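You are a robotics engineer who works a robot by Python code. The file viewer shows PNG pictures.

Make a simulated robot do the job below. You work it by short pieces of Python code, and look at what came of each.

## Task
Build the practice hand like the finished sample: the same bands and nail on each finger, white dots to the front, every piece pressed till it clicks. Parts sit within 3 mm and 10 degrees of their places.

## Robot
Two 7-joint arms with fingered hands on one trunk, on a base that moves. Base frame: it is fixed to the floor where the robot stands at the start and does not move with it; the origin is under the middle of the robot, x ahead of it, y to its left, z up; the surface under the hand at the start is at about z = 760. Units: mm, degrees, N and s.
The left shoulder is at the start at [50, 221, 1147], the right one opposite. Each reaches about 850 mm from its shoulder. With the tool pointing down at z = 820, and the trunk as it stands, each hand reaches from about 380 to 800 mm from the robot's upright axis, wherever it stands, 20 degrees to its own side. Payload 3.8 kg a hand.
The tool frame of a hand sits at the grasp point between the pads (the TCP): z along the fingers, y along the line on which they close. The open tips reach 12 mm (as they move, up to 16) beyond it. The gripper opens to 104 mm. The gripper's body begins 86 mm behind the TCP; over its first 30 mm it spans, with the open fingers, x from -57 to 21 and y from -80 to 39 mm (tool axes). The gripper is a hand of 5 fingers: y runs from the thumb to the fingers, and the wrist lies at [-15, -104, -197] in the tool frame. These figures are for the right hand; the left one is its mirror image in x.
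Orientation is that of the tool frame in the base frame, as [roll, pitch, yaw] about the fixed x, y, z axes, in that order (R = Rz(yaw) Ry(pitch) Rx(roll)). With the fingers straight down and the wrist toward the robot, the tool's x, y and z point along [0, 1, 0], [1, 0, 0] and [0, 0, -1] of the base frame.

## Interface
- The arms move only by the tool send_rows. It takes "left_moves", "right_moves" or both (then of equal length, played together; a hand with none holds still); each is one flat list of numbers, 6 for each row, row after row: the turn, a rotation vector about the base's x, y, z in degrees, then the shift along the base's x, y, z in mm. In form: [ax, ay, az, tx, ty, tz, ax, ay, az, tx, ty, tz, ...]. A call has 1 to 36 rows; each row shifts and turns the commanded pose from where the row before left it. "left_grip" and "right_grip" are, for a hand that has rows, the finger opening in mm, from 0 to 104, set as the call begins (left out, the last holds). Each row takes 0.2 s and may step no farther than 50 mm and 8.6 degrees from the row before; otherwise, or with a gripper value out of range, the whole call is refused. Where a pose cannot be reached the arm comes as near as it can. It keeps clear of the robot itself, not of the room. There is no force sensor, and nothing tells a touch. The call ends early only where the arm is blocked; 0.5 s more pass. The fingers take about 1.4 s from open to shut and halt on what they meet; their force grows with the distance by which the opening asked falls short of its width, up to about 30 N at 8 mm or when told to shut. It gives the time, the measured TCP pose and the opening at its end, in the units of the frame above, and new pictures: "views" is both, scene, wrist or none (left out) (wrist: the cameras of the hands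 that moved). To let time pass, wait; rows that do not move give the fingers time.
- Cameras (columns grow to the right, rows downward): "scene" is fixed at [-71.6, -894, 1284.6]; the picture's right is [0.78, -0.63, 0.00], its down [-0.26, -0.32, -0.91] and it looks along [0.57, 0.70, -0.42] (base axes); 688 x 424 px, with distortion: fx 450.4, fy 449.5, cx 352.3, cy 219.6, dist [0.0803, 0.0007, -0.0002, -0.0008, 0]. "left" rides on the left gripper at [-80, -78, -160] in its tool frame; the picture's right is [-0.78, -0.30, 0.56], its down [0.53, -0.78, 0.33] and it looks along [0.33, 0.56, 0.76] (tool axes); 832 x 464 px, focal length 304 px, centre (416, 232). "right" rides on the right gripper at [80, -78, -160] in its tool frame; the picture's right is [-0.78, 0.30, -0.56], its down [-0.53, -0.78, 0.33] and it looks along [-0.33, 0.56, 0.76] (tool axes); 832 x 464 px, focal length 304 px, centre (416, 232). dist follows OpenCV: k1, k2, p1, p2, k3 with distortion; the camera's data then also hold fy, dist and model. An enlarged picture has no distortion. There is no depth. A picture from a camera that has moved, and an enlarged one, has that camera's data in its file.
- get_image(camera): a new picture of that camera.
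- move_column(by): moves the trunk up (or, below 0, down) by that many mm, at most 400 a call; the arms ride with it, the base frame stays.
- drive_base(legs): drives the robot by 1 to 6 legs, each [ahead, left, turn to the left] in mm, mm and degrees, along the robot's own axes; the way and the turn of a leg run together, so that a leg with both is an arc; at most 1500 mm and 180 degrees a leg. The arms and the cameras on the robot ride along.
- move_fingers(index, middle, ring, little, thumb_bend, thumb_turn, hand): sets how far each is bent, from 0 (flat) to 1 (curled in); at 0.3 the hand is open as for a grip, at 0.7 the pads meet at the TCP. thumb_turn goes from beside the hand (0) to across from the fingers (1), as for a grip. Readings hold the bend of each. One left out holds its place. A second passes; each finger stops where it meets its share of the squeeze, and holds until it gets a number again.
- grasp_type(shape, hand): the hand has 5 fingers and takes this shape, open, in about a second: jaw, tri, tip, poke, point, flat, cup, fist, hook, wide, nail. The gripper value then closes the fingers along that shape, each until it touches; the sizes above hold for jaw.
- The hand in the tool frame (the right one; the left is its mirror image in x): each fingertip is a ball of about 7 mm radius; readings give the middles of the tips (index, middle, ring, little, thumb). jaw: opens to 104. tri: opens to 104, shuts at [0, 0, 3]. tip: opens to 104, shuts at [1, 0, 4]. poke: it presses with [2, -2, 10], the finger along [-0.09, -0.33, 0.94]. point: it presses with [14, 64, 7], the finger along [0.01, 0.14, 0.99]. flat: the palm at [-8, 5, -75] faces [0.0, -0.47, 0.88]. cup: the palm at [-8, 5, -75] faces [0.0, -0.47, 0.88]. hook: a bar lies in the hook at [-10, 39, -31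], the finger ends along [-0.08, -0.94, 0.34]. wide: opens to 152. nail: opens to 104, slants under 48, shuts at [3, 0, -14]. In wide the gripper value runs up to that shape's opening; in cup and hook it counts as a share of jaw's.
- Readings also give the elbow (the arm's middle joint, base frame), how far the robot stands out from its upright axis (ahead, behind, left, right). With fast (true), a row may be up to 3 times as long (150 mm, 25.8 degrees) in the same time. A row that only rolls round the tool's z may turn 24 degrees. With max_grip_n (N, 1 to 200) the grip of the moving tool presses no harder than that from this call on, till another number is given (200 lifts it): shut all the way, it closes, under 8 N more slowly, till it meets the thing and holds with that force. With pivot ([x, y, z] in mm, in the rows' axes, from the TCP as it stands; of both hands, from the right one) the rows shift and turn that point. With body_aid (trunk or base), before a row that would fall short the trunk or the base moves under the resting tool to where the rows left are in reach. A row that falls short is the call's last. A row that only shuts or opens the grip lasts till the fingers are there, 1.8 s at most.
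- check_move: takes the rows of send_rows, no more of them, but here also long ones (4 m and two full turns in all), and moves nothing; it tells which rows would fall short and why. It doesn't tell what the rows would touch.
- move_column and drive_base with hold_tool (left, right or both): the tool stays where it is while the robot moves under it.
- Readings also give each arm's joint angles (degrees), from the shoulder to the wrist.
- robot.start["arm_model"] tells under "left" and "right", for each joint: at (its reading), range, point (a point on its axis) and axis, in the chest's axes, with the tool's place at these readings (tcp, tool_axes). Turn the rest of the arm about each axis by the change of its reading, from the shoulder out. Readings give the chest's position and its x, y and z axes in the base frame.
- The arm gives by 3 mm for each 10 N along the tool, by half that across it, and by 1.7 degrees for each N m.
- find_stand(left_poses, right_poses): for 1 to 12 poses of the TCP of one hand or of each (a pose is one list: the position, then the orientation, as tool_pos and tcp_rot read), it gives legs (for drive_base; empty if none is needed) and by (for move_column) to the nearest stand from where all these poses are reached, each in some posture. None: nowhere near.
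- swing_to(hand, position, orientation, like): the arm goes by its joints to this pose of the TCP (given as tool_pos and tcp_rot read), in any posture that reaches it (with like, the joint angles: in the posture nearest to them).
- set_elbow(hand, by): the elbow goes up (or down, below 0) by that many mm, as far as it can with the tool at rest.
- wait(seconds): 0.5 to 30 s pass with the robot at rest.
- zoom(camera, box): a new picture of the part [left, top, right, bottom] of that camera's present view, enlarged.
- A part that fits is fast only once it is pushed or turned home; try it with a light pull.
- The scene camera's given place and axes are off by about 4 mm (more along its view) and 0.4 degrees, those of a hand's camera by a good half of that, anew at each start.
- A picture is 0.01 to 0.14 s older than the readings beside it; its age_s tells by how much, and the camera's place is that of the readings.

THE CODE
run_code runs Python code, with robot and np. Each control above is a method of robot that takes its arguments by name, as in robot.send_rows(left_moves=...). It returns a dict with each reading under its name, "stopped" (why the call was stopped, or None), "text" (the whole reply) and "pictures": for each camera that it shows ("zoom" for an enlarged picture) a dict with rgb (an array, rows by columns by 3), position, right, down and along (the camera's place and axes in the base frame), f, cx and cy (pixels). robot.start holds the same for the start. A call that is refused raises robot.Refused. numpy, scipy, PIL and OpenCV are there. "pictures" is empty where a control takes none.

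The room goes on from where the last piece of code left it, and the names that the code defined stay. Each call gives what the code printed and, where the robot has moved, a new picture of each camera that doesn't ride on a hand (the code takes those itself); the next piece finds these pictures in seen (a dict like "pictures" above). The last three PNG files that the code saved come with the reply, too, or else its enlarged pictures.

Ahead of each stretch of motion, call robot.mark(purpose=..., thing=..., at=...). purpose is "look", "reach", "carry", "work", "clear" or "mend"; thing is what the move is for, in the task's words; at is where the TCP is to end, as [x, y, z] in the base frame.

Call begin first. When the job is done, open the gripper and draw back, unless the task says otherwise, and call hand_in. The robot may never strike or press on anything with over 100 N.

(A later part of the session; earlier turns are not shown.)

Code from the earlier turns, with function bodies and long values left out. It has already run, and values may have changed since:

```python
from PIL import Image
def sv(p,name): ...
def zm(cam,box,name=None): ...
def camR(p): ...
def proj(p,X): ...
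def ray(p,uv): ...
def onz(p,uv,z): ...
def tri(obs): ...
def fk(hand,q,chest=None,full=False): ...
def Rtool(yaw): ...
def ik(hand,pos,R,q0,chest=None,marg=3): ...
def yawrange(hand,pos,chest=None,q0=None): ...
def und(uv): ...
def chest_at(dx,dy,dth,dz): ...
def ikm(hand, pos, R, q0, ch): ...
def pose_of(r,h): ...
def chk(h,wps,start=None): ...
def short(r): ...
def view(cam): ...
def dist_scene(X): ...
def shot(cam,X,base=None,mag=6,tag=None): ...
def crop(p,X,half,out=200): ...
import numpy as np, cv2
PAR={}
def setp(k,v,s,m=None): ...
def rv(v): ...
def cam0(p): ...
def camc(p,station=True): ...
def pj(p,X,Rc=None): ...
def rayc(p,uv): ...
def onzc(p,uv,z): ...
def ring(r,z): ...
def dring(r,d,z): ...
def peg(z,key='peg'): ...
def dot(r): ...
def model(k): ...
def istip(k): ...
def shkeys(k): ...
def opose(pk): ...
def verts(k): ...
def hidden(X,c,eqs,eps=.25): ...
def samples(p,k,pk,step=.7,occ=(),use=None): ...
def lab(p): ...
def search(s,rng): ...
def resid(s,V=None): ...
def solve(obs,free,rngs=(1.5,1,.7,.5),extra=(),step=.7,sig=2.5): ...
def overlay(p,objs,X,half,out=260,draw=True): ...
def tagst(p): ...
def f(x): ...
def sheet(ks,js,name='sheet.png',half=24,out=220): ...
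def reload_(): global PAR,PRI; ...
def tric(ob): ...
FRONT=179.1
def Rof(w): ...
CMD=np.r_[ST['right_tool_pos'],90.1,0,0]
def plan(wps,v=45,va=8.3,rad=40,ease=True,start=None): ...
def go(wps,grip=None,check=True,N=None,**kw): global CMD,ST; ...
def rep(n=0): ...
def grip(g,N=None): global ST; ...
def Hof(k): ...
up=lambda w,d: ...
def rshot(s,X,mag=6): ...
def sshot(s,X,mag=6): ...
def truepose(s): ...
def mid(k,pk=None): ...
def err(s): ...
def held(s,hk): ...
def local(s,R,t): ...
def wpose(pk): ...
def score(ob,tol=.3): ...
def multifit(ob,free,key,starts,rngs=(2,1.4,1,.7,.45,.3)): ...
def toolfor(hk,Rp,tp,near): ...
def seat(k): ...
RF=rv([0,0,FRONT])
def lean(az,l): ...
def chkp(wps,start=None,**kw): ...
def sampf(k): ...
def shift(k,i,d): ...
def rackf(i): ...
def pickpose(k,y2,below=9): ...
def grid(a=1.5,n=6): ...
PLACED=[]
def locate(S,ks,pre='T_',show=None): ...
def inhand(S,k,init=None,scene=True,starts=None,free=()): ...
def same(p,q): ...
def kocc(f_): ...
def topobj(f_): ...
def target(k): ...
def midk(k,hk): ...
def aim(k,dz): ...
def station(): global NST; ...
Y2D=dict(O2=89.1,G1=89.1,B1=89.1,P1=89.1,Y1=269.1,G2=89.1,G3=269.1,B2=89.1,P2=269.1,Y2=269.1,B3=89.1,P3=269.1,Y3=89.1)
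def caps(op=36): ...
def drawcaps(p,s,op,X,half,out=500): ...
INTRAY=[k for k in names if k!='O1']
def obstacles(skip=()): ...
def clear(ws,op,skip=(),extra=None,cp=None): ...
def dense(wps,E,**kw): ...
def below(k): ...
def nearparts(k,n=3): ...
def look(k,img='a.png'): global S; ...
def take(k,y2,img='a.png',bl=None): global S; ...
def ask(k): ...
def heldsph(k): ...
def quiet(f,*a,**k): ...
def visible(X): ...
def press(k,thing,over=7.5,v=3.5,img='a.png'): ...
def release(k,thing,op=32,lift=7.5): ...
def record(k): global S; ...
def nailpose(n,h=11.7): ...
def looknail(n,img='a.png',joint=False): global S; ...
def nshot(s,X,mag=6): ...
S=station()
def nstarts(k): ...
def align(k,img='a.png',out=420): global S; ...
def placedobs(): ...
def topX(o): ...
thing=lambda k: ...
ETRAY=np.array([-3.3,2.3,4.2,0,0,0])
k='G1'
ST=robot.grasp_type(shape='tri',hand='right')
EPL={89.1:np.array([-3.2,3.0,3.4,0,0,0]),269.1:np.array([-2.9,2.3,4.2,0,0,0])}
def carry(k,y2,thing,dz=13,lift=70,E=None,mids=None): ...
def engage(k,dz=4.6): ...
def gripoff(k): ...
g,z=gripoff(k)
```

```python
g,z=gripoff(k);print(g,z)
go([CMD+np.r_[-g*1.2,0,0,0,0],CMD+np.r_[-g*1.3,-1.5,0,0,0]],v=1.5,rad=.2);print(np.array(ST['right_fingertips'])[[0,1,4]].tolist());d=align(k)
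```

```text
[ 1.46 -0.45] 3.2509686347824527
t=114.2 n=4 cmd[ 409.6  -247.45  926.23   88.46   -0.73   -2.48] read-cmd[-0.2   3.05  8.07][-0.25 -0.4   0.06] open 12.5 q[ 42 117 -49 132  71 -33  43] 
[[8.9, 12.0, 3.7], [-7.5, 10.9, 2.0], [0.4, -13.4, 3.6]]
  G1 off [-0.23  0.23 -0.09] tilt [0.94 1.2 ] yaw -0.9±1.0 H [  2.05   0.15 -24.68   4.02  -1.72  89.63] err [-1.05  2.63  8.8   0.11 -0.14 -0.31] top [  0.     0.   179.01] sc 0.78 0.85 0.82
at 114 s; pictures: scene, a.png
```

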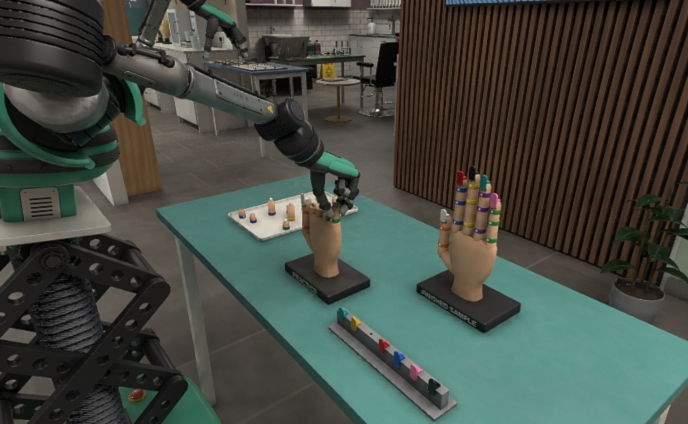

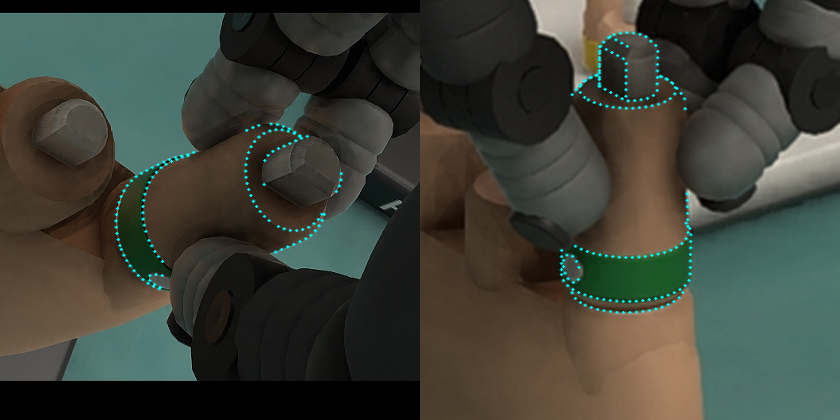

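```python
def release(k,op=32,pull=1.6):
    E=EPL[Y2D.get(k,89.1)];e=err(S);dz=e[2]-E[2]+pull+.5
    go([CMD+np.r_[(e-E)[:2]*.7,dz,0,0,0]],v=7,check=False)
    robot.mark(purpose='clear',thing=thing(k),at=list(map(float,CMD[:3]+[0,0,40])))
    grip(op);return record(k)
def fetch(k,op=32,E=ETRAY,y2=None,bl=None):
    y2=y2 or Y2D[k];W=pickpose(k,y2,bl or below(k));last=PLACED[-1];skip=[j for j in PLACED if j[0]==last[0]]+['k'+last[0]]
    robot.mark(purpose='reach',thing=thing(k),at=list(map(float,W[:3])))
    hov=(bl or below(k))+5
    for lift in (35,45,60,80,100):
        wps=[up(CMD,lift),up(W,hov+55)-E,up(W,hov+10)-E,up(W,hov)-E];D=dense(wps,E,rad=30)
        c=clear(D[np.linalg.norm(D[:,:2]-D[0,:2],axis=1)>4][:-8],op,skip=[k])
        if c[0]>9:break
    c2=clear([up(W,hov),up(W,hov/2),W],op,skip=[k]);print('  clear',lift,c,c2,short(chkp(wps+[W-E,up(W,60)-E])))
    if c[0]<4 or c2[0]<2: raise Exception('tight')
    go2(wps,op,rad=30)
def go2(wps,grip=None,**kw):
    # fast part, then a slow last stretch in the same call so that the arm settles
    global CMD,ST
    r1,Q1=plan(wps[:-1],**kw);r2,Q2=plan(wps[-1:],start=Q1[-1],v=4,ease=False)
    rows=np.vstack([r1,r2])
    if len(rows)>36:
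        go(wps[:-1],grip=grip,**kw);go(wps[-1:],v=5);return
    fl=[float(x) for x in rows.ravel()];c=robot.check_move(right_moves=fl)
    if not c['text'].startswith('every'): raise Exception(c['text'])
    ST=robot.send_rows(right_moves=fl,**({} if grip is None else dict(right_grip=grip)));CMD=Q2[-1].copy();rep(len(rows))
    if ST['stopped']: raise Exception(ST['text'])
oh=release('G1')
k='B1';fetch(k);ob=look(k)
```

```text
t=115.3 n=3 cmd[ 411.1  -247.71  933.73   88.46   -0.73   -2.48] read-cmd[-0.8   1.81  2.77][-0.03  0.2   0.15] open 10.9 q[ 42 117 -48 132  72 -33  42] 
t=116.8 n=1 cmd[ 411.1  -247.71  933.73   88.46   -0.73   -2.48] read-cmd[-1.    1.41  1.87][-0.03  0.2   0.15] open 30.7 q[ 42 117 -48 132  72 -33  42] 
  tips [8.9, 23.7, 3.4] [-8.4, 22.1, 4.5] [0.7, -24.2, 3.2]
  placed G1: off [-0.11  0.22 -0.21] tilt [0.64 0.81] yaw -1.0 err [-1.72  2.06  2.54  0.1  -0.07  0.23] sc 0.74 0.82 0.77
  clear 45 (10.2, 'G1peg', 0, [0.0, -23.0, 3.0]) (14.1, 'Y2peg', 2, [0.0, -35.0, -14.0]) ok
t=120.3 n=16 cmd[638.14  55.1  808.46  33.87   0.     0.  ] read-cmd[-1.74  0.7   3.14][ 0.06 -0.08 -0.07] open 31.0 q[ 65   4 -55  58   8 -98  93] 
  scores [0.77 0.77 0.77 0.58 0.21] med px [0.35 0.29 0.33 0.73]
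  station [ 0.03  0.24  0.01 -0.02 -0.05  0.12] err [-2.08  1.57  3.55 -0.   -0.15  0.05]
at 120 s; pictures: scene, a.png
```

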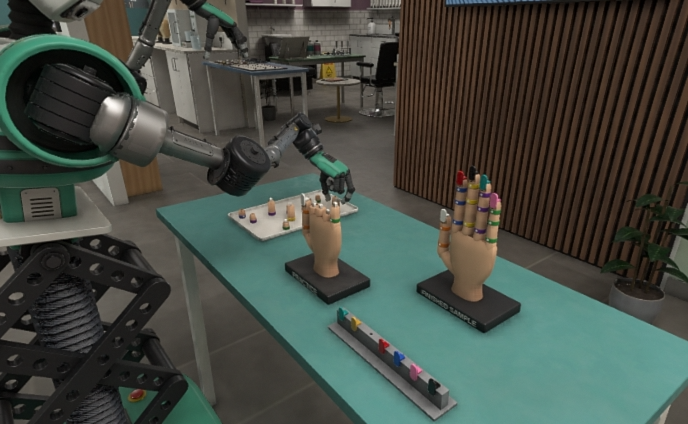

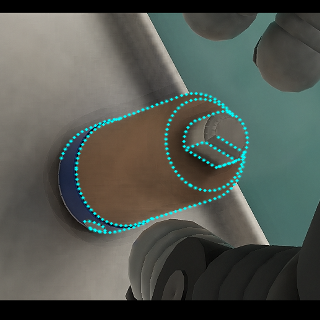

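```python
def ask(k):
    r=PAR['sh_'+k][0] if istip(k) else PAR['sh_'+k][1]+.15
    t=6.2 if istip(k) and Y2D[k]<180 else r
    return round((t+7)+np.sqrt((r+7)**2-81)-14-5.8,1)
def take(k,y2=None,img='b.png',bl=None):
    global S
    W=pickpose(k,y2 or Y2D[k],bl or below(k));E=err(S);E[4:]*=0.5
    d=CMD[2]-(W-E)[2];go([up(W,max(d*.55,1))-E,W-E],v=10)
    grip(ask(k),N=12)
    S=station();nb=nearparts(k)
    if nb: quiet(locate,S,nb)
    hk,oh=quiet(inhand,S,k,local(S,*opose('T_'+k)),scene=False);print('  H',PAR['H_'+k],'sc',round(score(oh),2))
    if img:Image.fromarray(overlay(oh[0][0],[oh[0][1:]],mid(k,hk),28,300)).save(img)
    INTRAY.remove(k)
    if score(oh)<.6 or np.abs(PAR['H_'+k][3:5]).max()>8: raise Exception('check grip')
def carry(k,y2=None,thing_=None,dz=12.5,lift=70,E=None,mids=None):
    y2=y2 or Y2D[k]
    Wt=toolfor('H_'+k,RF,target(k)+[0,0,dz],y2);E=EPL[89.1 if y2<180 else 269.1] if E is None else E;to=topobj(k[1] if k[0]=='n' else k[0])[0]
    robot.mark(purpose='carry',thing=thing_ or thing(k),at=list(map(float,up(Wt,-dz)[:3])))
    sk=[to]+[j for j in PLACED if j[0]==to[0]]
    c2=clear([up(Wt,-dz-3)],32 if k[0]!='n' else 16,skip=sk);c3=clear([Wt,up(Wt,-dz-3)],10,skip=sk)
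    for over in (25,35,45,55,70,90):
        wps=[up(CMD,lift)]+(mids or [])+[up(Wt,over)-E,up(Wt,9)-E,Wt-E];D=dense(wps,E,rad=35,va=8)
        far=D[np.linalg.norm(D[:,:2]-Wt[:2],axis=1)>6]
        c=clear(far[np.linalg.norm(far[:,:2]-D[0,:2],axis=1)>6],12,extra=heldsph(k))
        if c[0]>9: break
    print('  clear',over,c,c2,c3)
    if c[0]<5 or min(c2[0],c3[0])<0: raise Exception('tight')
    go2(wps,rad=35,va=8)
take(k);carry(k);d=align(k)
```

```text
t=121.2 n=3 cmd[636.92  55.83 795.11  33.87   0.07  -0.03] read-cmd[-1.62  3.97  1.69][-0.1  -0.11 -0.07] open 31.0 q[ 64   3 -56  56   8 -97  94] 
t=122.7 n=1 cmd[636.92  55.83 795.11  33.87   0.07  -0.03] read-cmd[-1.62  4.07  1.89][-0.02 -0.06 -0.07] open 13.3 q[ 64   3 -56  56   8 -97  94] 
  tips [8.4, 11.7, 4.0] [-8.7, 13.3, 3.3] [0.2, -15.2, 3.3]
  H [ -1.29   0.06 -33.04   1.99   1.14  93.31] sc 0.87
  clear 25 (13.6, 'nO', 25, [4.0, -5.0, 30.0]) (17.9, 'kYpeg', 0, [-9.0, 23.0, 4.0]) (11.8, 'kYpeg', 1, [-9.0, 12.0, 4.0])
t=126.4 n=14 cmd[ 413.35 -170.76  960.49   85.79    0.99   -2.07] read-cmd[-4.05  3.26  2.21][ 0.27  0.17 -0.31] open 11.3 q[ 34 114 -31 140  68 -46  60] 
  B1 off [ 0.65 -0.14 11.25] tilt [ 0.7  -1.54] yaw -0.4±0.8 H [ -1.13  -0.63 -33.26   0.29   0.52  93.12] err [-3.14  2.64  2.35 -0.24  0.22  0.21] top [  0.     0.   179.28] sc 0.83 0.83 0.82
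at 126 s; pictures: scene, b.png, a.png
```

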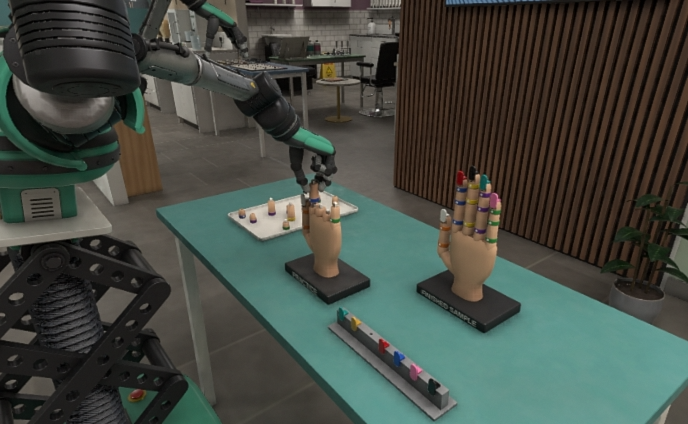

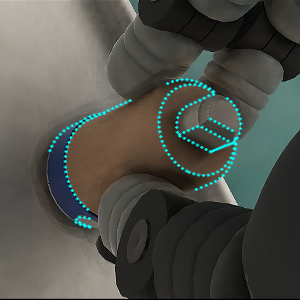

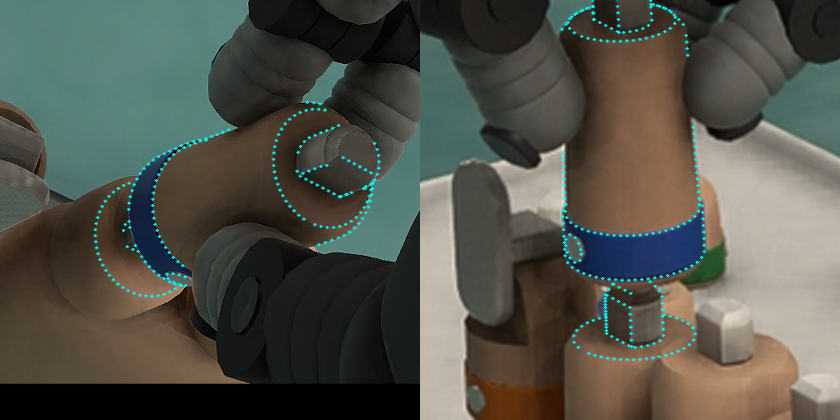

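```python
def engage(k,dz=-2.5):
    global W0
    z0=wpose(held(S,'H_'+k))[2]-target(k)[2];W0=aim(k,0)
    robot.mark(purpose='work',thing=thing(k),at=list(map(float,(W0+err(S))[:3])))
    go([up(W0,min(9.3,z0)),up(W0,dz)],v=3.5,rad=.5)
    d=align(k,img=None);print('  gripoff',gripoff(k));return d
def finish(k,dz=-8.5,gain=1.4):
    g,z=gripoff(k);rem=W0[2]+dz-CMD[2]
    go([CMD+np.r_[-g*1.0,-.3,0,0,0],CMD+np.r_[-g*gain,rem,0,0,0]],v=2.5,rad=.3);return align(k)
d=engage(k)
```

```text
t=128.1 n=6 cmd[ 413.59 -170.22  946.76   86.22    0.28   -0.54] read-cmd[0.51 1.62 8.44][-0.23 -0.17 -0.22] open 13.7 q[ 32 111 -29 139  67 -48  59] 
  B1 off [-0.19  0.16  4.84] tilt [0.61 2.92] yaw 0.4±1.0 H [ -0.81   1.13 -31.19   3.67  -0.33  93.51] err [-1.79  2.63  7.64 -0.2  -0.25 -0.18] top [  0.     0.   179.28] sc 0.85 0.79 0.84
  gripoff (array([ 1.25, -0.14]), np.float64(4.843891415801977))
at 128 s; pictures: scene, 713_zoom.png, 714_zoom.png, 715_zoom.png
```

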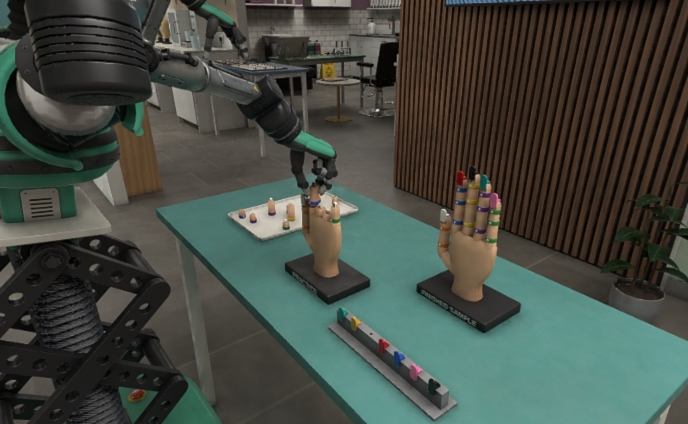

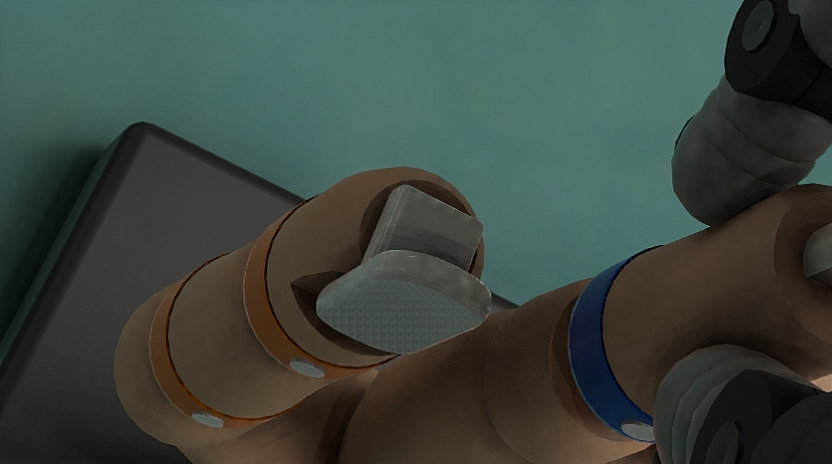

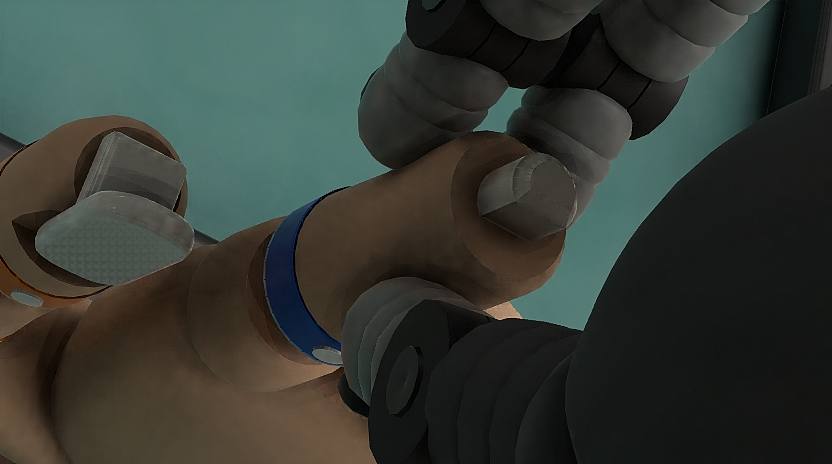

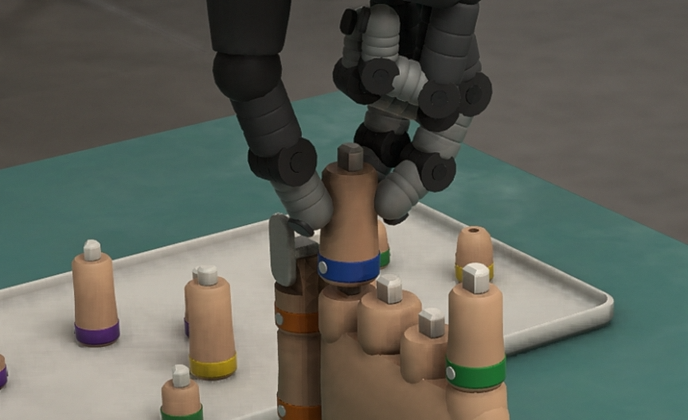

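```python
d=finish(k,gain=1.7)
```

```text
t=129.6 n=5 cmd[ 411.46 -169.97  940.76   86.22    0.28   -0.54] read-cmd[-0.46  2.27  8.84][-0.35 -0.46 -0.22] open 13.7 q[ 32 111 -30 140  65 -48  60] 
  B1 off [-0.11  0.11  1.12] tilt [-0.32 -0.97] yaw 1.9±0.8 H [ -0.94  -1.05 -30.23  -0.01   0.23  95.03] err [-1.88  2.68  8.91 -0.22 -0.37 -0.44] top [  0.     0.   179.28] sc 0.85 0.82 0.82
at 130 s; pictures: scene, a.png
```

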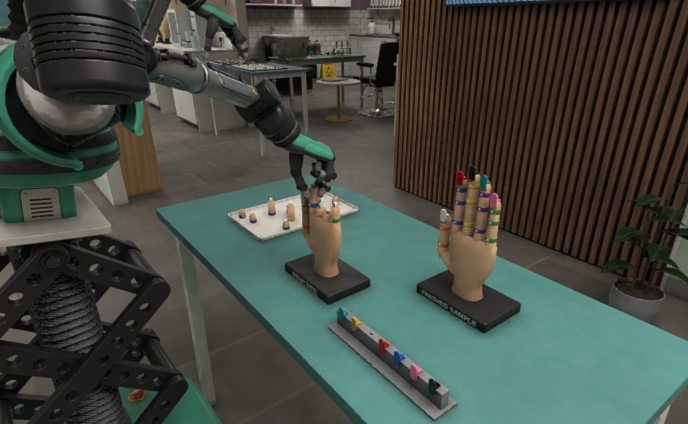

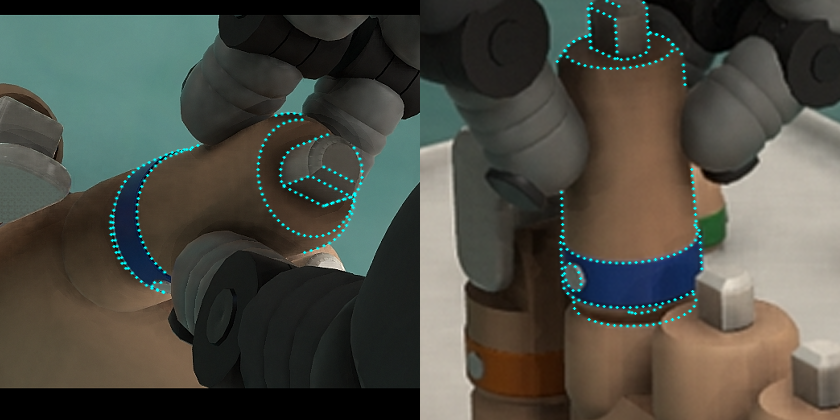

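```python
def more(k,extra=1.4):
    g,z=gripoff(k);go([CMD+np.r_[-g*.9,-(max(z,0)+extra),0,0,0]],v=2.5,check=False);return align(k)
d=more(k)
```

```text
t=130.5 n=3 cmd[ 411.98 -170.21  938.25   86.22    0.28   -0.54] read-cmd[-1.48  1.81 10.15][-0.26 -0.57 -0.12] open 13.4 q[ 32 111 -30 139  65 -47  60] 
  B1 off [-0.12  0.19 -0.04] tilt [ 0.71 -0.37] yaw 1.9±1.1 H [ -0.58  -0.7  -30.14   0.7   -0.69  94.87] err [-2.11  2.57 10.19 -0.12 -0.3  -0.49] top [  0.     0.   179.28] sc 0.86 0.83 0.83
at 130 s; pictures: scene, a.png
```

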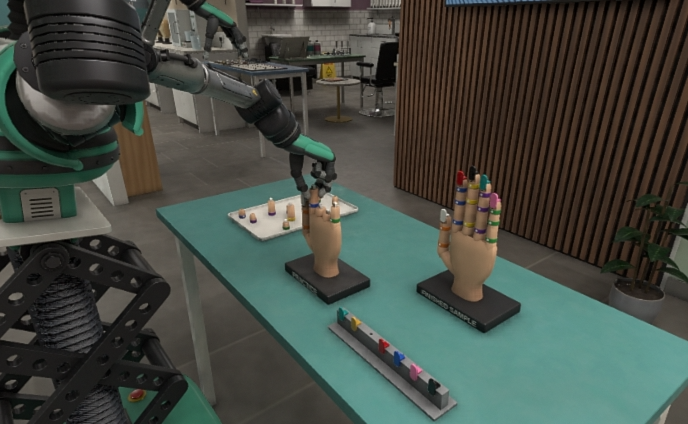

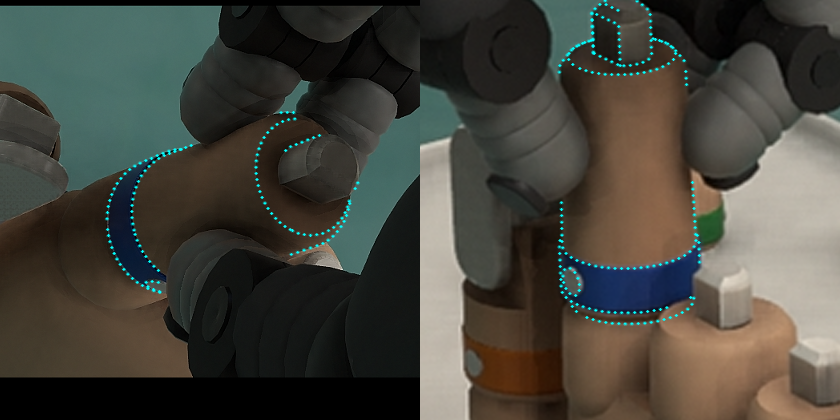

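```python
ETRAY=np.array([-2.6,2.3,3.2,0,0,0]);EPL[89.1]=np.array([-3.0,2.8,2.7,0,0,0])
oh=release('B1')
k='P1';fetch(k,E=ETRAY);ob=look(k,img=None);take(k);carry(k);d=align(k)
```

```text
t=131.6 n=3 cmd[ 412.6  -170.37  947.83   86.22    0.28   -0.54] read-cmd[-1.8   2.67  2.67][-0.22  0.03 -0.12] open 11.7 q[ 32 111 -30 139  66 -48  60] 
t=133.1 n=1 cmd[ 412.6  -170.37  947.83   86.22    0.28   -0.54] read-cmd[-2.7   2.77  3.67][-0.22  0.03 -0.12] open 32.1 q[ 32 111 -30 139  66 -48  60] 
  tips [9.3, 23.0, 3.8] [-8.5, 23.5, 3.9] [0.6, -23.8, 2.4]
  placed B1: off [-0.13  0.1  -0.08] tilt [ 0.34 -0.35] yaw 1.7 err [-2.75  3.11  3.29 -0.25 -0.19  0.02] sc 0.87 0.80 0.77
  clear 45 (10.1, 'B1', 0, [-9.0, 23.0, 4.0]) (10.0, 'P2peg', 2, [9.0, 33.0, -9.0]) ok
t=138.3 n=15 cmd[490.53 164.22 811.48  54.83   0.     0.  ] read-cmd[-2.33  0.48  3.72][-0.02  0.14 -0.33] open 32.5 q[  88   12 -102   94   47  -97  122] 
  scores [0.84 0.84 0.84 0.84 0.16] med px [0.27 0.25 0.29 0.52]
  station [-0.64 -0.17  0.   -0.05 -0.03  0.05] err [-2.92  1.6   3.   -0.31 -0.07  0.23]
t=139.2 n=3 cmd[490.86 164.91 797.67  55.14   0.04  -0.12] read-cmd[-2.46  1.69  3.13][-0.14  0.31 -0.04] open 32.5 q[  87   11 -102   93   46  -96  122] 
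t=140.5 n=1 cmd[490.86 164.91 797.67  55.14   0.04  -0.12] read-cmd[-2.36  1.59  3.33][-0.06  0.25 -0.14] open 15.3 q[  87   11 -102   93   46  -96  122] 
  tips [9.7, 15.1, 4.2] [-9.3, 13.6, 2.7] [0.1, -12.0, 1.4]
  H [ -0.8   -0.88 -36.67   4.09   1.15  89.48] sc 0.83
  clear 70 (9.2, 'B1peg', 24, [-6.0, -4.0, 33.0]) (9.6, 'G1', 0, [-9.0, 23.0, 4.0]) (2.8, 'G1', 1, [-9.0, 12.0, 4.0])
t=144.4 n=17 cmd[ 409.84 -221.14  965.69   89.62    1.13   -4.09] read-cmd[-0.94  0.94  2.21][ 0.15  0.09 -0.05] open 15.7 q[105 110 -93 135  72 -58  32] 
  P1 off [ 1.7  -1.23 12.66] tilt [ 0.8  -1.08] yaw 0.0±0.8 H [ -0.58  -1.57 -36.55   2.88   0.39  89.57] err [-1.9   1.34  2.69 -0.08  0.04  0.13] top [  0.    0.  179.2] sc 0.76 0.83 0.82
at 144 s; pictures: scene, b.png, a.png
```

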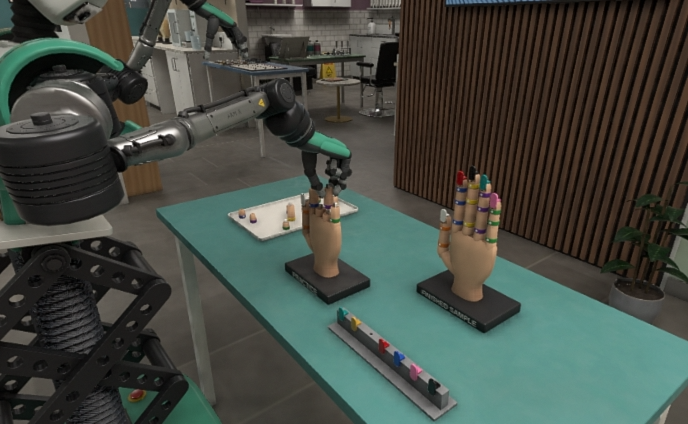

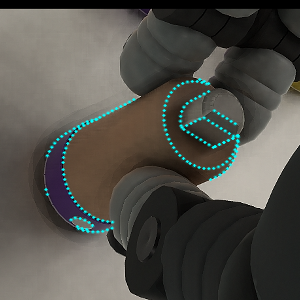

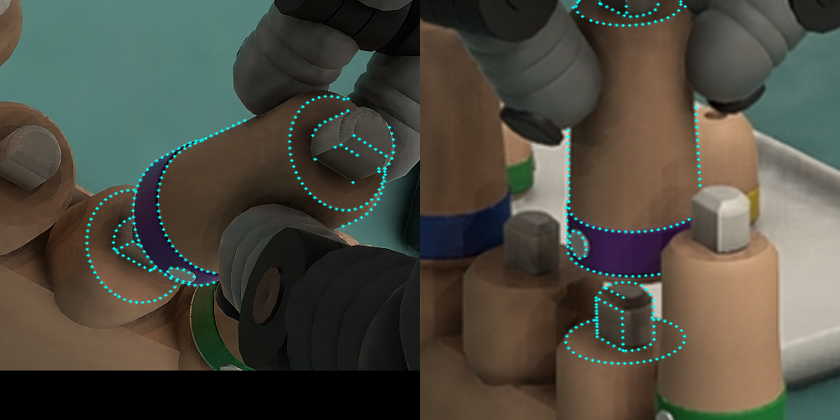

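```python
def insert(k,d,gain=1.3):
    if np.hypot(*d[:2])>1.1 or abs(d[5])>3.5 or np.hypot(*d[3:5])>3:
        go([aim(k,9.8)],v=4);d=align(k)
        if np.hypot(*d[:2])>1.5: raise Exception('still off')
    d=engage(k)
    if d[2]>6.3 or np.hypot(*d[:2])>.9 or np.hypot(*d[3:5])>7: align(k);raise Exception('not entered')
    d=finish(k,dz=-10.5,gain=gain)
    if .2<d[2]<4 and np.hypot(*d[3:5])<4: d=more(k)
    return d
d=insert(k,d)
```

```text
t=145.4 n=3 cmd[ 408.82 -219.4   962.9    89.61    0.32   -3.01] read-cmd[-0.52  0.6   3.1 ][-0.04 -0.19 -0.12] open 15.7 q[105 109 -92 136  71 -59  33] 
  P1 off [ 0.81  0.36 10.31] tilt [-0.1  -0.23] yaw 0.0±0.8 H [ -0.61  -1.55 -36.61   2.95   0.4   89.63] err [-1.26  1.79  3.26 -0.11 -0.04 -0.17] top [  0.    0.  179.2] sc 0.76 0.81 0.82
t=147.0 n=6 cmd[ 408.16 -219.83  950.1    89.58    0.42   -2.78] read-cmd[-0.66  2.23  9.4 ][ 0.06 -0.52  0.  ] open 16.5 q[104 109 -93 136  70 -57  33] 
  P1 off [-0.11  0.15  4.54] tilt [-2.39 -0.58] yaw 2.0±0.8 H [ -2.05  -1.3  -35.45   2.67   2.85  91.65] err [-1.25  3.34  9.14 -0.04  0.02 -0.49] top [  0.    0.  179.2] sc 0.79 0.81 0.79
  gripoff (array([-0.43,  1.5 ]), np.float64(4.54412745567447))
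t=148.5 n=6 cmd[ 408.73 -221.78  942.1    89.58    0.42   -2.78] read-cmd[-0.23  1.88 11.3 ][-0.14 -0.52  0.01] open 17.0 q[103 109 -94 135  69 -56  33] 
  P1 off [-0.1   0.15 -0.24] tilt [0.09 0.07] yaw 2.3±0.8 H [ -0.18  -0.92 -34.62   3.37   0.18  91.73] err [-1.41  3.54 11.53  0.03 -0.16 -0.52] top [  0.    0.  179.2] sc 0.80 0.80 0.81
at 148 s; pictures: scene, a.png
```

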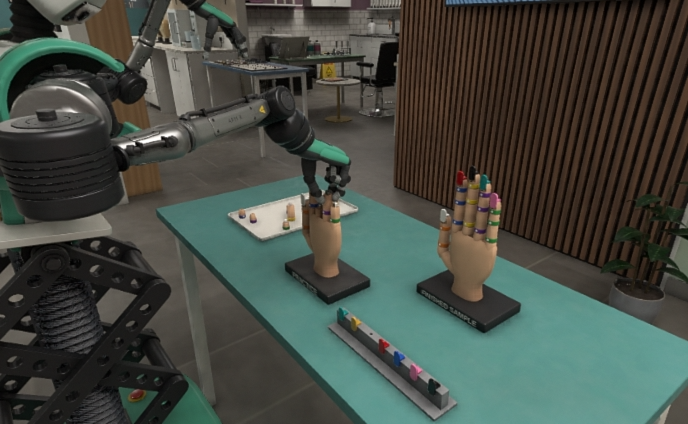

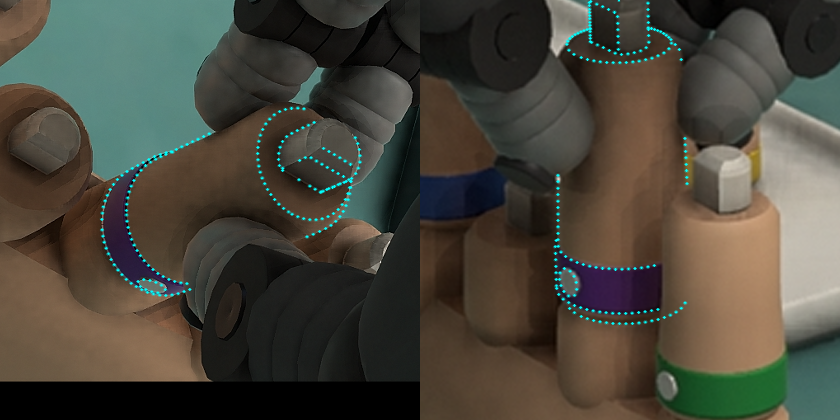

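```python
def RFk(k):
    y=PAR[topobj(k[1] if k[0]=='n' else k[0])[1]][5];return rv([0,0,FRONT+(1 if k[0]=='n' else .5)*(y-FRONT)])
def aim(k,dz): return toolfor('H_'+k,RFk(k),target(k)+[0,0,dz],CMD[3])-err(S)
EU=np.array([-1.3,1.8,3.2,0,0,0])
_eng=engage
def engage(k,dz=-2.5):
    global EU
    EU=err(S);return _eng(k,dz)
def release(k,op=32,pull=1.6):
    e=err(S);dz=e[2]-EU[2]+pull+.7
    go([CMD+np.r_[(e-EU)[:2]*.7,dz,0,0,0]],v=8,check=False)
    robot.mark(purpose='clear',thing=thing(k),at=list(map(float,CMD[:3]+[0,0,40])))
    grip(op);return record(k)
oh=release('P1')
k='Y1';fetch(k,op=31,E=ETRAY);ob=look(k,img=None);take(k)
EPL[269.1]=np.array([-2.6,2.5,3.5,0,0,0])
carry(k);d=align(k)
```

```text
t=149.5 n=3 cmd[ 408.65 -220.56  952.73   89.58    0.42   -2.78] read-cmd[-1.05  0.66  2.07][-0.04  0.08  0.11] open 15.7 q[103 109 -93 136  70 -57  33] 
t=151.0 n=1 cmd[ 408.65 -220.56  952.73   89.58    0.42   -2.78] read-cmd[-3.85  0.66  2.07][-0.04  0.08  0.01] open 32.0 q[103 109 -93 136  70 -57  33] 
  tips [9.6, 23.3, 4.3] [-8.2, 23.1, 4.2] [-0.4, -23.2, 2.2]
  placed P1: off [-0.08  0.1  -0.26] tilt [ 0.09 -0.16] yaw 1.9 err [-2.96  1.79  3.08 -0.03 -0.09  0.13] sc 0.75 0.78 0.78
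  clear 60 (11.1, 'B1peg', 5, [0.0, -22.0, 3.0]) (4.3, 'P2peg', 2, [9.0, 27.0, -2.0]) ok
t=154.3 n=15 cmd[513.53  96.43 814.49 133.15   0.     0.  ] read-cmd[-1.03  2.17  4.91][-0.    0.   -0.45] open 32.3 q[ 89  45 -99 106  60 -43  30] 
  scores [0.86 0.86 0.86 0.21 0.2 ] med px [0.32 0.28 0.26 0.41]
  station [-0.24 -0.16  0.23  0.04  0.04 -0.02] err [-2.99  2.49  4.25 -0.36 -0.01 -0.07]
t=155.6 n=4 cmd[513.91  96.23 799.44 133.5    0.     0.03] read-cmd[-2.41  0.47  5.06][-0.08 -0.1  -0.2 ] open 32.3 q[  88   44 -101  104   60  -40   30] 
t=156.9 n=1 cmd[513.91  96.23 799.44 133.5    0.     0.03] read-cmd[-2.21  0.87  4.86][-0.08 -0.1  -0.2 ] open 15.1 q[  88   44 -101  104   60  -40   30] 
  tips [7.3, 14.8, 4.3] [-8.9, 11.7, 3.5] [1.0, -13.8, 1.8]
  H [  1.5   -1.2  -39.51   0.79  -1.15 -94.13] sc 0.83
  clear 70 (17.2, 'B1peg', 45, [9.0, 2.0, 36.0]) (7.5, 'P1', 0, [9.0, 23.0, 4.0]) (0.5, 'P1', 1, [9.0, 12.0, 4.0])
t=162.4 n=25 cmd[ 415.06 -195.14  971.88  273.23    1.1     0.86] read-cmd[-1.46  0.44  4.02][ 0.15  0.01 -0.22] open 14.2 q[ 135   54 -134   90  127 -112 -156] 
  Y1 off [ 2.33 -1.13 13.24] tilt [ 0.74 -0.19] yaw 0.5±1.3 H [  0.92  -0.21 -39.53   1.07  -0.67 -93.5 ] err [-1.18  0.56  4.25 -0.17  0.25  0.06] top [  0.     0.   179.33] sc 0.81 0.89 0.77
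at 162 s; pictures: scene, b.png, a.png
```

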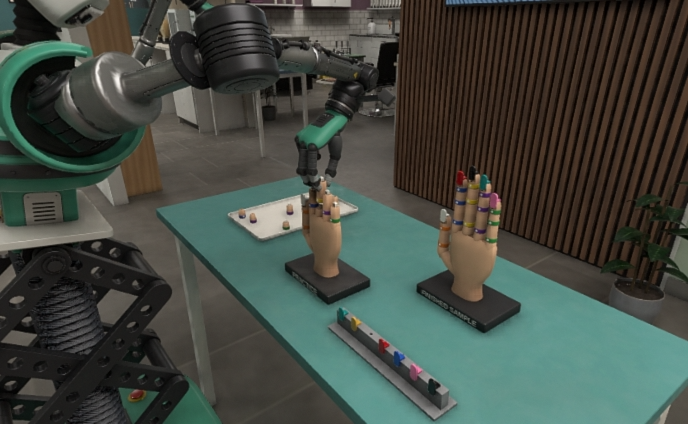

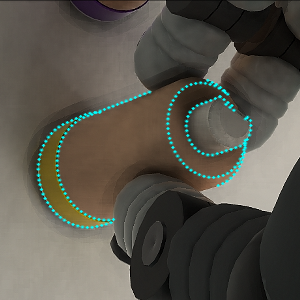

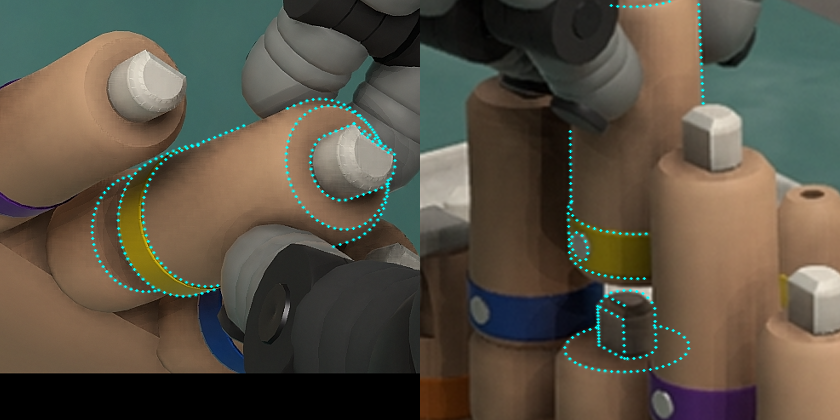

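```python
d=insert(k,d)
```

```text
t=163.5 n=3 cmd[ 412.86 -193.5   968.44  272.88    0.36    1.04] read-cmd[-0.46  2.7   4.56][ 0.2  -0.21  0.22] open 14.1 q[ 135   54 -134   91  126 -111 -155] 
  Y1 off [-0.21  1.21  9.92] tilt [0.66 0.01] yaw -0.1±1.3 H [  0.46  -0.36 -39.6    0.85  -0.04 -94.05] err [-1.38  1.3   4.44  0.21  0.29 -0.18] top [  0.     0.   179.33] sc 0.81 0.89 0.79
t=165.2 n=6 cmd[ 413.06 -194.25  956.02  273.05   -0.3     1.03] read-cmd[-0.86  1.65 10.48][-0.24 -0.26  0.05] open 13.6 q[ 131   55 -131   91  124 -112 -154] 
  Y1 off [-0.01  0.02  4.18] tilt [-0.05 -0.89] yaw 1.1±1.3 H [  0.67   0.28 -38.3    1.74   0.27 -92.87] err [-2.07  1.76  9.82  0.06 -0.11 -0.2 ] top [  0.     0.   179.33] sc 0.82 0.88 0.79
  gripoff (array([-0.55,  0.05]), np.float64(4.182358998283121))
t=166.6 n=6 cmd[ 413.77 -194.32  948.02  273.05   -0.3     1.03] read-cmd[-1.37  2.02 12.08][-0.24 -0.26  0.05] open 14.4 q[ 130   55 -131   91  124 -111 -154] 
  Y1 off [-0.   -0.   -0.17] tilt [-0.48 -0.47] yaw 0.2±1.4 H [  0.85  -0.21 -37.05   1.27  -0.15 -93.79] err [-2.33  1.99 12.21  0.06 -0.09 -0.22] top [  0.     0.   179.33] sc 0.84 0.85 0.82
at 167 s; pictures: scene, a.png
```

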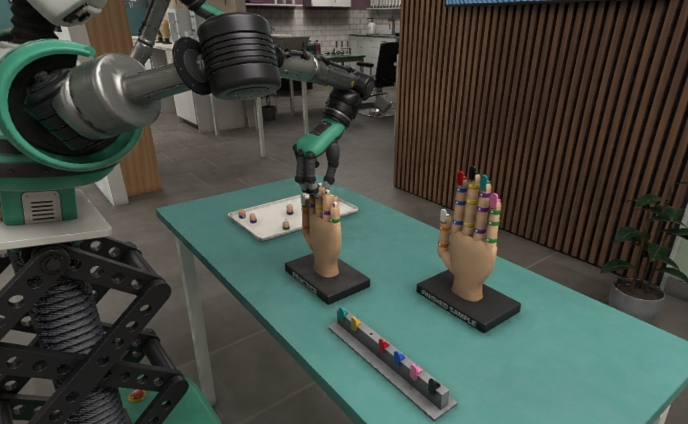

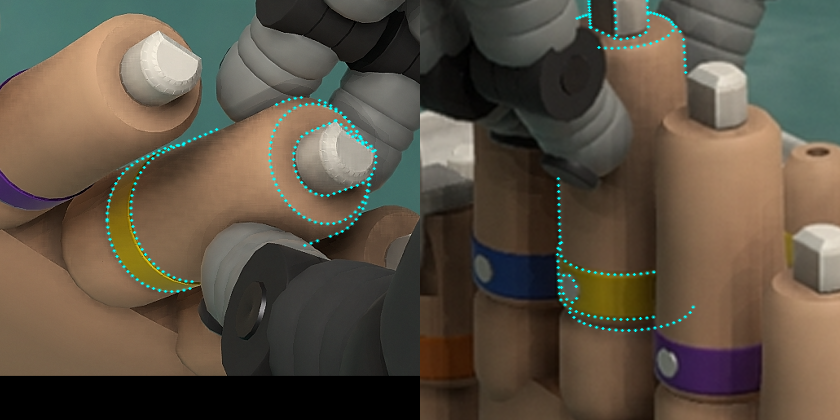

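```python
oh=release('Y1')
EPL[89.1]=np.array([-2.4,2.2,2.8,0,0,0]);EPL[269.1]=np.array([-1.7,1.4,4.2,0,0,0])
k='G2';fetch(k,op=30,E=ETRAY);ob=look(k,img=None);take(k);carry(k);d=align(k)
```

```text
t=167.3 n=3 cmd[ 413.11 -193.83  958.08  273.05   -0.3     1.03] read-cmd[-1.41  1.13  4.62][-0.05 -0.05  0.05] open 13.8 q[ 131   55 -130   91  124 -112 -154] 
t=168.8 n=1 cmd[ 413.11 -193.83  958.08  273.05   -0.3     1.03] read-cmd[-1.81  1.23  5.22][-0.05 -0.15 -0.05] open 32.0 q[ 131   55 -130   91  124 -112 -154] 
  tips [8.8, 22.8, 3.9] [-8.8, 22.9, 4.1] [0.5, -23.9, 3.7]
  placed Y1: off [ 0.02  0.03 -0.16] tilt [ 0.09 -0.35] yaw 0.2 err [-1.9   0.34  4.04 -0.   -0.02 -0.1 ] sc 0.81 0.85 0.82
  clear 45 (12.2, 'Y1peg', 0, [9.0, 22.0, 4.0]) (58.1, 'P3', 2, [0.0, -43.0, -33.0]) ok
t=175.6 n=32 cmd[471.58  55.89 790.42  64.12   0.     0.  ] read-cmd[-1.88  1.51  1.68][ 0.09 -0.04 -0.02] open 30.3 q[ 100   32 -118  115   44  -82  121] 
  scores [0.82 0.82 0.82 0.37 0.21] med px [0.21 0.33 0.34 0.28]
  station [-0.87  0.28  0.38  0.08  0.02 -0.14] err [-3.15  1.12  2.17  0.02  0.13 -0.  ]
t=176.5 n=3 cmd[472.13  57.07 777.44  64.1   -0.07   0.  ] read-cmd[-1.53  1.03  5.06][ 0.16 -0.27  0.2 ] open 30.6 q[  98   32 -118  114   43  -81  122] 
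t=177.8 n=1 cmd[472.13  57.07 777.44  64.1   -0.07   0.  ] read-cmd[-2.23  1.63  4.36][ 0.2   0.04 -0.1 ] open 16.2 q[  98   32 -118  114   43  -81  122] 
  tips [8.8, 12.4, 2.5] [-9.2, 13.1, 3.4] [0.2, -11.9, 1.9]
  H [ -0.16  -2.23 -16.7    0.5    0.47  93.78] sc 0.85
  clear 70 (10.3, 'B1peg', 18, [-5.0, -2.0, 14.0]) (9.7, 'P1', 0, [9.0, 23.0, 4.0]) (1.8, 'P1', 1, [9.0, 12.0, 4.0])
t=181.5 n=16 cmd[ 410.27 -245.51  969.8    85.32    0.42   -0.54] read-cmd[-2.07  1.61  1.9 ][-0.04  0.31 -0.22] open 10.8 q[ 130  110 -111  132   70  -70   30] 
  G2 off [-1.27 -2.14 11.59] tilt [-2.39  1.52] yaw -0.1±1.3 H [ -1.23  -1.69 -17.73   1.58   2.83  93.8 ] err [-2.93  1.09  2.97 -0.12 -0.13  0.25] top [  0.65   0.91 178.08] sc 0.80 0.78 0.79
at 181 s; pictures: scene, b.png, a.png
```

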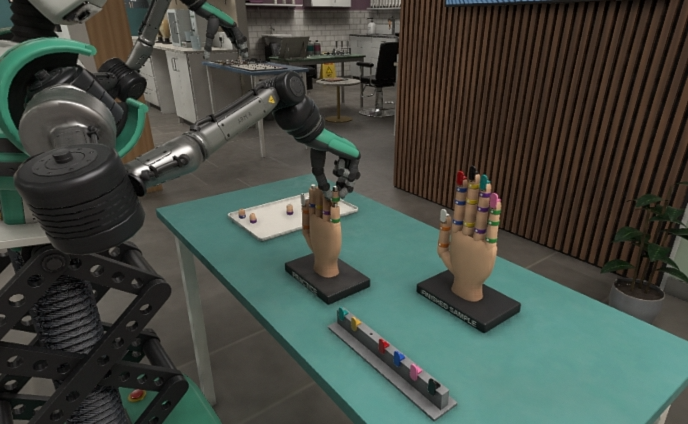

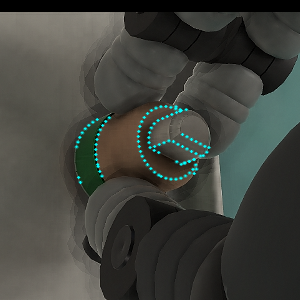

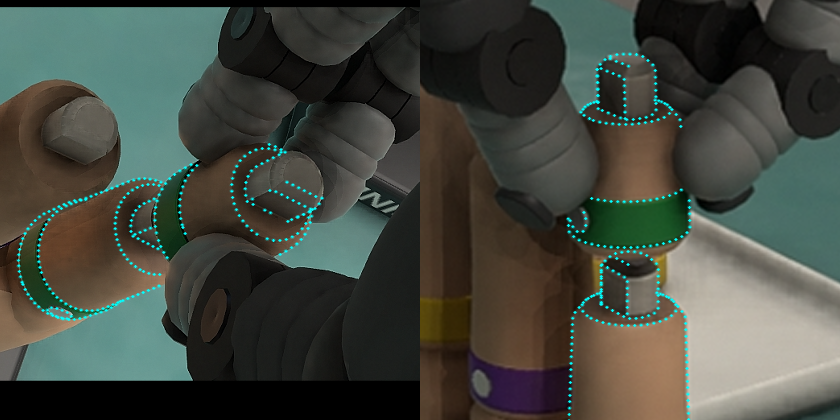

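```python
d=insert(k,d)
```

```text
t=182.4 n=2 cmd[ 411.07 -244.09  967.99   84.9     2.8    -2.08] read-cmd[-1.87  1.39  3.71][-0.37  0.06  0.25] open 12.2 q[ 130  111 -112  132   71  -67   30] 
  G2 off [-0.04  0.8  10.21] tilt [ 1.58 -1.65] yaw 0.6±2.1 H [ -0.83  -1.95 -17.52   0.32   0.97  94.54] err [-3.33  1.56  3.17  0.27 -0.3   0.02] top [  0.63   0.92 177.97] sc 0.82 0.79 0.80
t=183.9 n=6 cmd[ 411.63 -244.37  955.34   83.72    1.23   -0.44] read-cmd[-1.53  1.47  8.46][-0.32 -0.47  0.37] open 11.5 q[ 128  110 -112  132   68  -68   32] 
  G2 off [-0.17  0.25  4.4 ] tilt [-1.55  2.17] yaw -0.0±1.9 H [ -1.13  -1.1  -16.47   2.78   2.74  95.04] err [-2.92  2.55  8.97  0.29 -0.35 -0.44] top [ -0.2    0.63 178.02] sc 0.81 0.79 0.73
  gripoff (array([0.35, 0.61]), np.float64(4.3958034243263455))
t=185.3 n=6 cmd[ 411.18 -245.16  947.34   83.72    1.23   -0.44] read-cmd[-1.18  3.16 11.76][-0.33 -0.57  0.27] open 11.7 q[ 128  110 -112  132   68  -67   32] 
  G2 off [-0.23  0.22 -0.27] tilt [-0.11  1.35] yaw -0.1±1.9 H [ -0.88  -1.21 -16.01   2.24   1.24  94.96] err [-2.71  2.98 11.78  0.32 -0.34 -0.57] top [ -0.05   0.6  178.19] sc 0.82 0.76 0.75
at 185 s; pictures: scene, a.png
```

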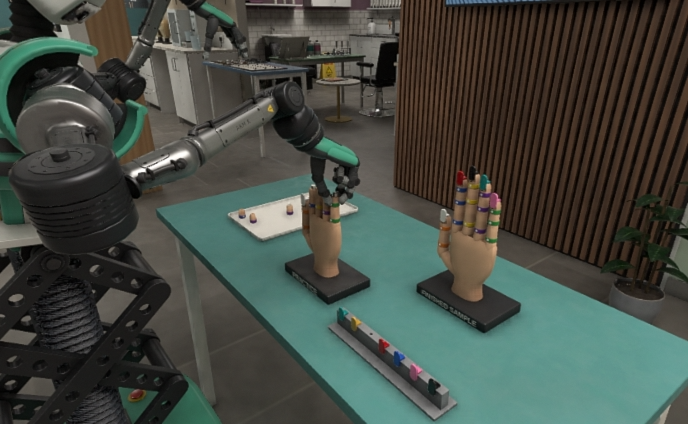

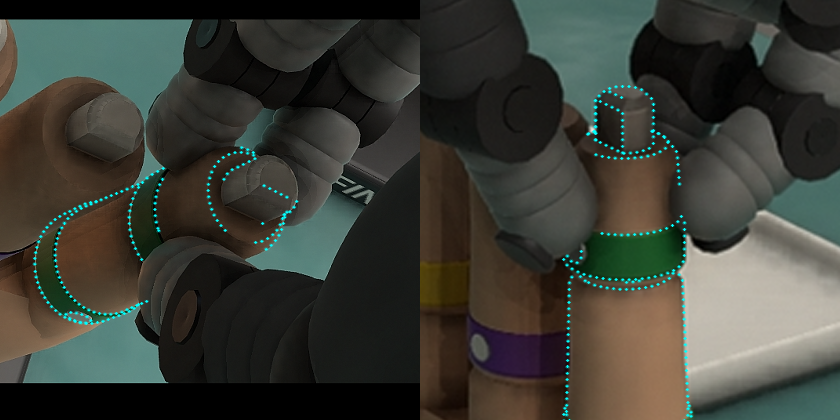

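```python
oh=release('G2',op=30)
EPL[89.1]=np.array([-2.8,2.0,3.0,0,0,0]);ETRAY=np.array([-2.8,1.8,3.2,0,0,0])
k='B2';fetch(k,op=31,E=ETRAY);ob=look(k,img=None)
# G3's turn is the least certain one: use this near view of it
p=rshot(S,mid('G3'));G3obs=[(p,'G3','T_G3')];Image.fromarray(overlay(p,[('G3','T_G3')],mid('G3'),20,400)).save('c.png')
take(k);carry(k);d=align(k)
```

```text
t=186.4 n=3 cmd[ 411.62 -244.17  958.25   83.72    1.23   -0.44] read-cmd[-3.92 -0.33  1.95][-0.18 -0.08  0.38] open 10.5 q[ 128  110 -112  132   69  -68   32] 
t=188.1 n=1 cmd[ 411.62 -244.17  958.25   83.72    1.23   -0.44] read-cmd[-3.92  1.57  2.85][-0.18 -0.08  0.38] open 30.8 q[ 128  110 -112  132   69  -68   32] 
  tips [8.6, 21.7, 4.3] [-8.0, 22.1, 3.5] [-0.3, -23.0, 3.1]
  placed G2: off [-0.38  0.01 -0.23] tilt [-0.77  0.06] yaw 1.2 err [-4.43  2.3   3.59  0.26 -0.19 -0.05] sc 0.80 0.80 0.80
  clear 60 (11.7, 'Y1peg', 5, [0.0, -22.0, 3.0]) (11.4, 'Y2', 2, [-9.0, 35.0, -12.0]) ok
t=192.0 n=18 cmd[605.27 149.93 794.43  39.77   0.     0.  ] read-cmd[-2.57  3.37  3.07][0.29 0.12 0.03] open 30.8 q[  89   -2 -103   56   54  -88  115] 
  scores [0.77 0.77 0.77 0.17 0.14] med px [0.3  0.6  0.36]
  station [-1.93 -0.5   0.14 -0.   -0.01  0.09] err [-2.99  2.85  3.26  0.03  0.25  0.17]
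t=192.9 n=3 cmd[605.46 148.89 780.37  39.74  -0.12  -0.08] read-cmd[-1.46  2.91  2.93][ 0.03 -0.12 -0.04] open 30.8 q[ 84  -2 -99  54  48 -89 114] 
t=194.2 n=1 cmd[605.46 148.89 780.37  39.74  -0.12  -0.08] read-cmd[-1.56  2.81  3.03][ 0.1  -0.2   0.06] open 13.7 q[ 84  -2 -99  54  48 -89 114] 
  tips [8.7, 12.4, 3.6] [-9.1, 12.2, 2.8] [-0.5, -12.4, 2.4]
  H [  0.4   -1.39 -18.5    0.75  -0.56  89.56] sc 0.86
  clear 25 (18.9, 'B1peg', 28, [-6.0, 1.0, 16.0]) (8.0, 'Y1', 0, [-9.0, 23.0, 4.0]) (0.4, 'Y1', 1, [-9.0, 12.0, 4.0])
t=197.8 n=16 cmd[ 411.98 -170.81  986.48   89.54   -0.56   -0.75] read-cmd[-2.18  0.91  2.82][-0.14  0.36 -0.05] open 13.7 q[105 100 -86 138  72 -69  42] 
  B2 off [-1.26 -0.14 13.21] tilt [-0.09  0.5 ] yaw -0.4±1.3 H [  0.45  -1.13 -18.07   0.81  -0.57  89.1 ] err [-3.6   1.85  3.33  0.01 -0.1   0.45] top [  0.32  -0.31 180.69] sc 0.80 0.84 0.81
at 198 s; pictures: scene, c.png, b.png, a.png
```

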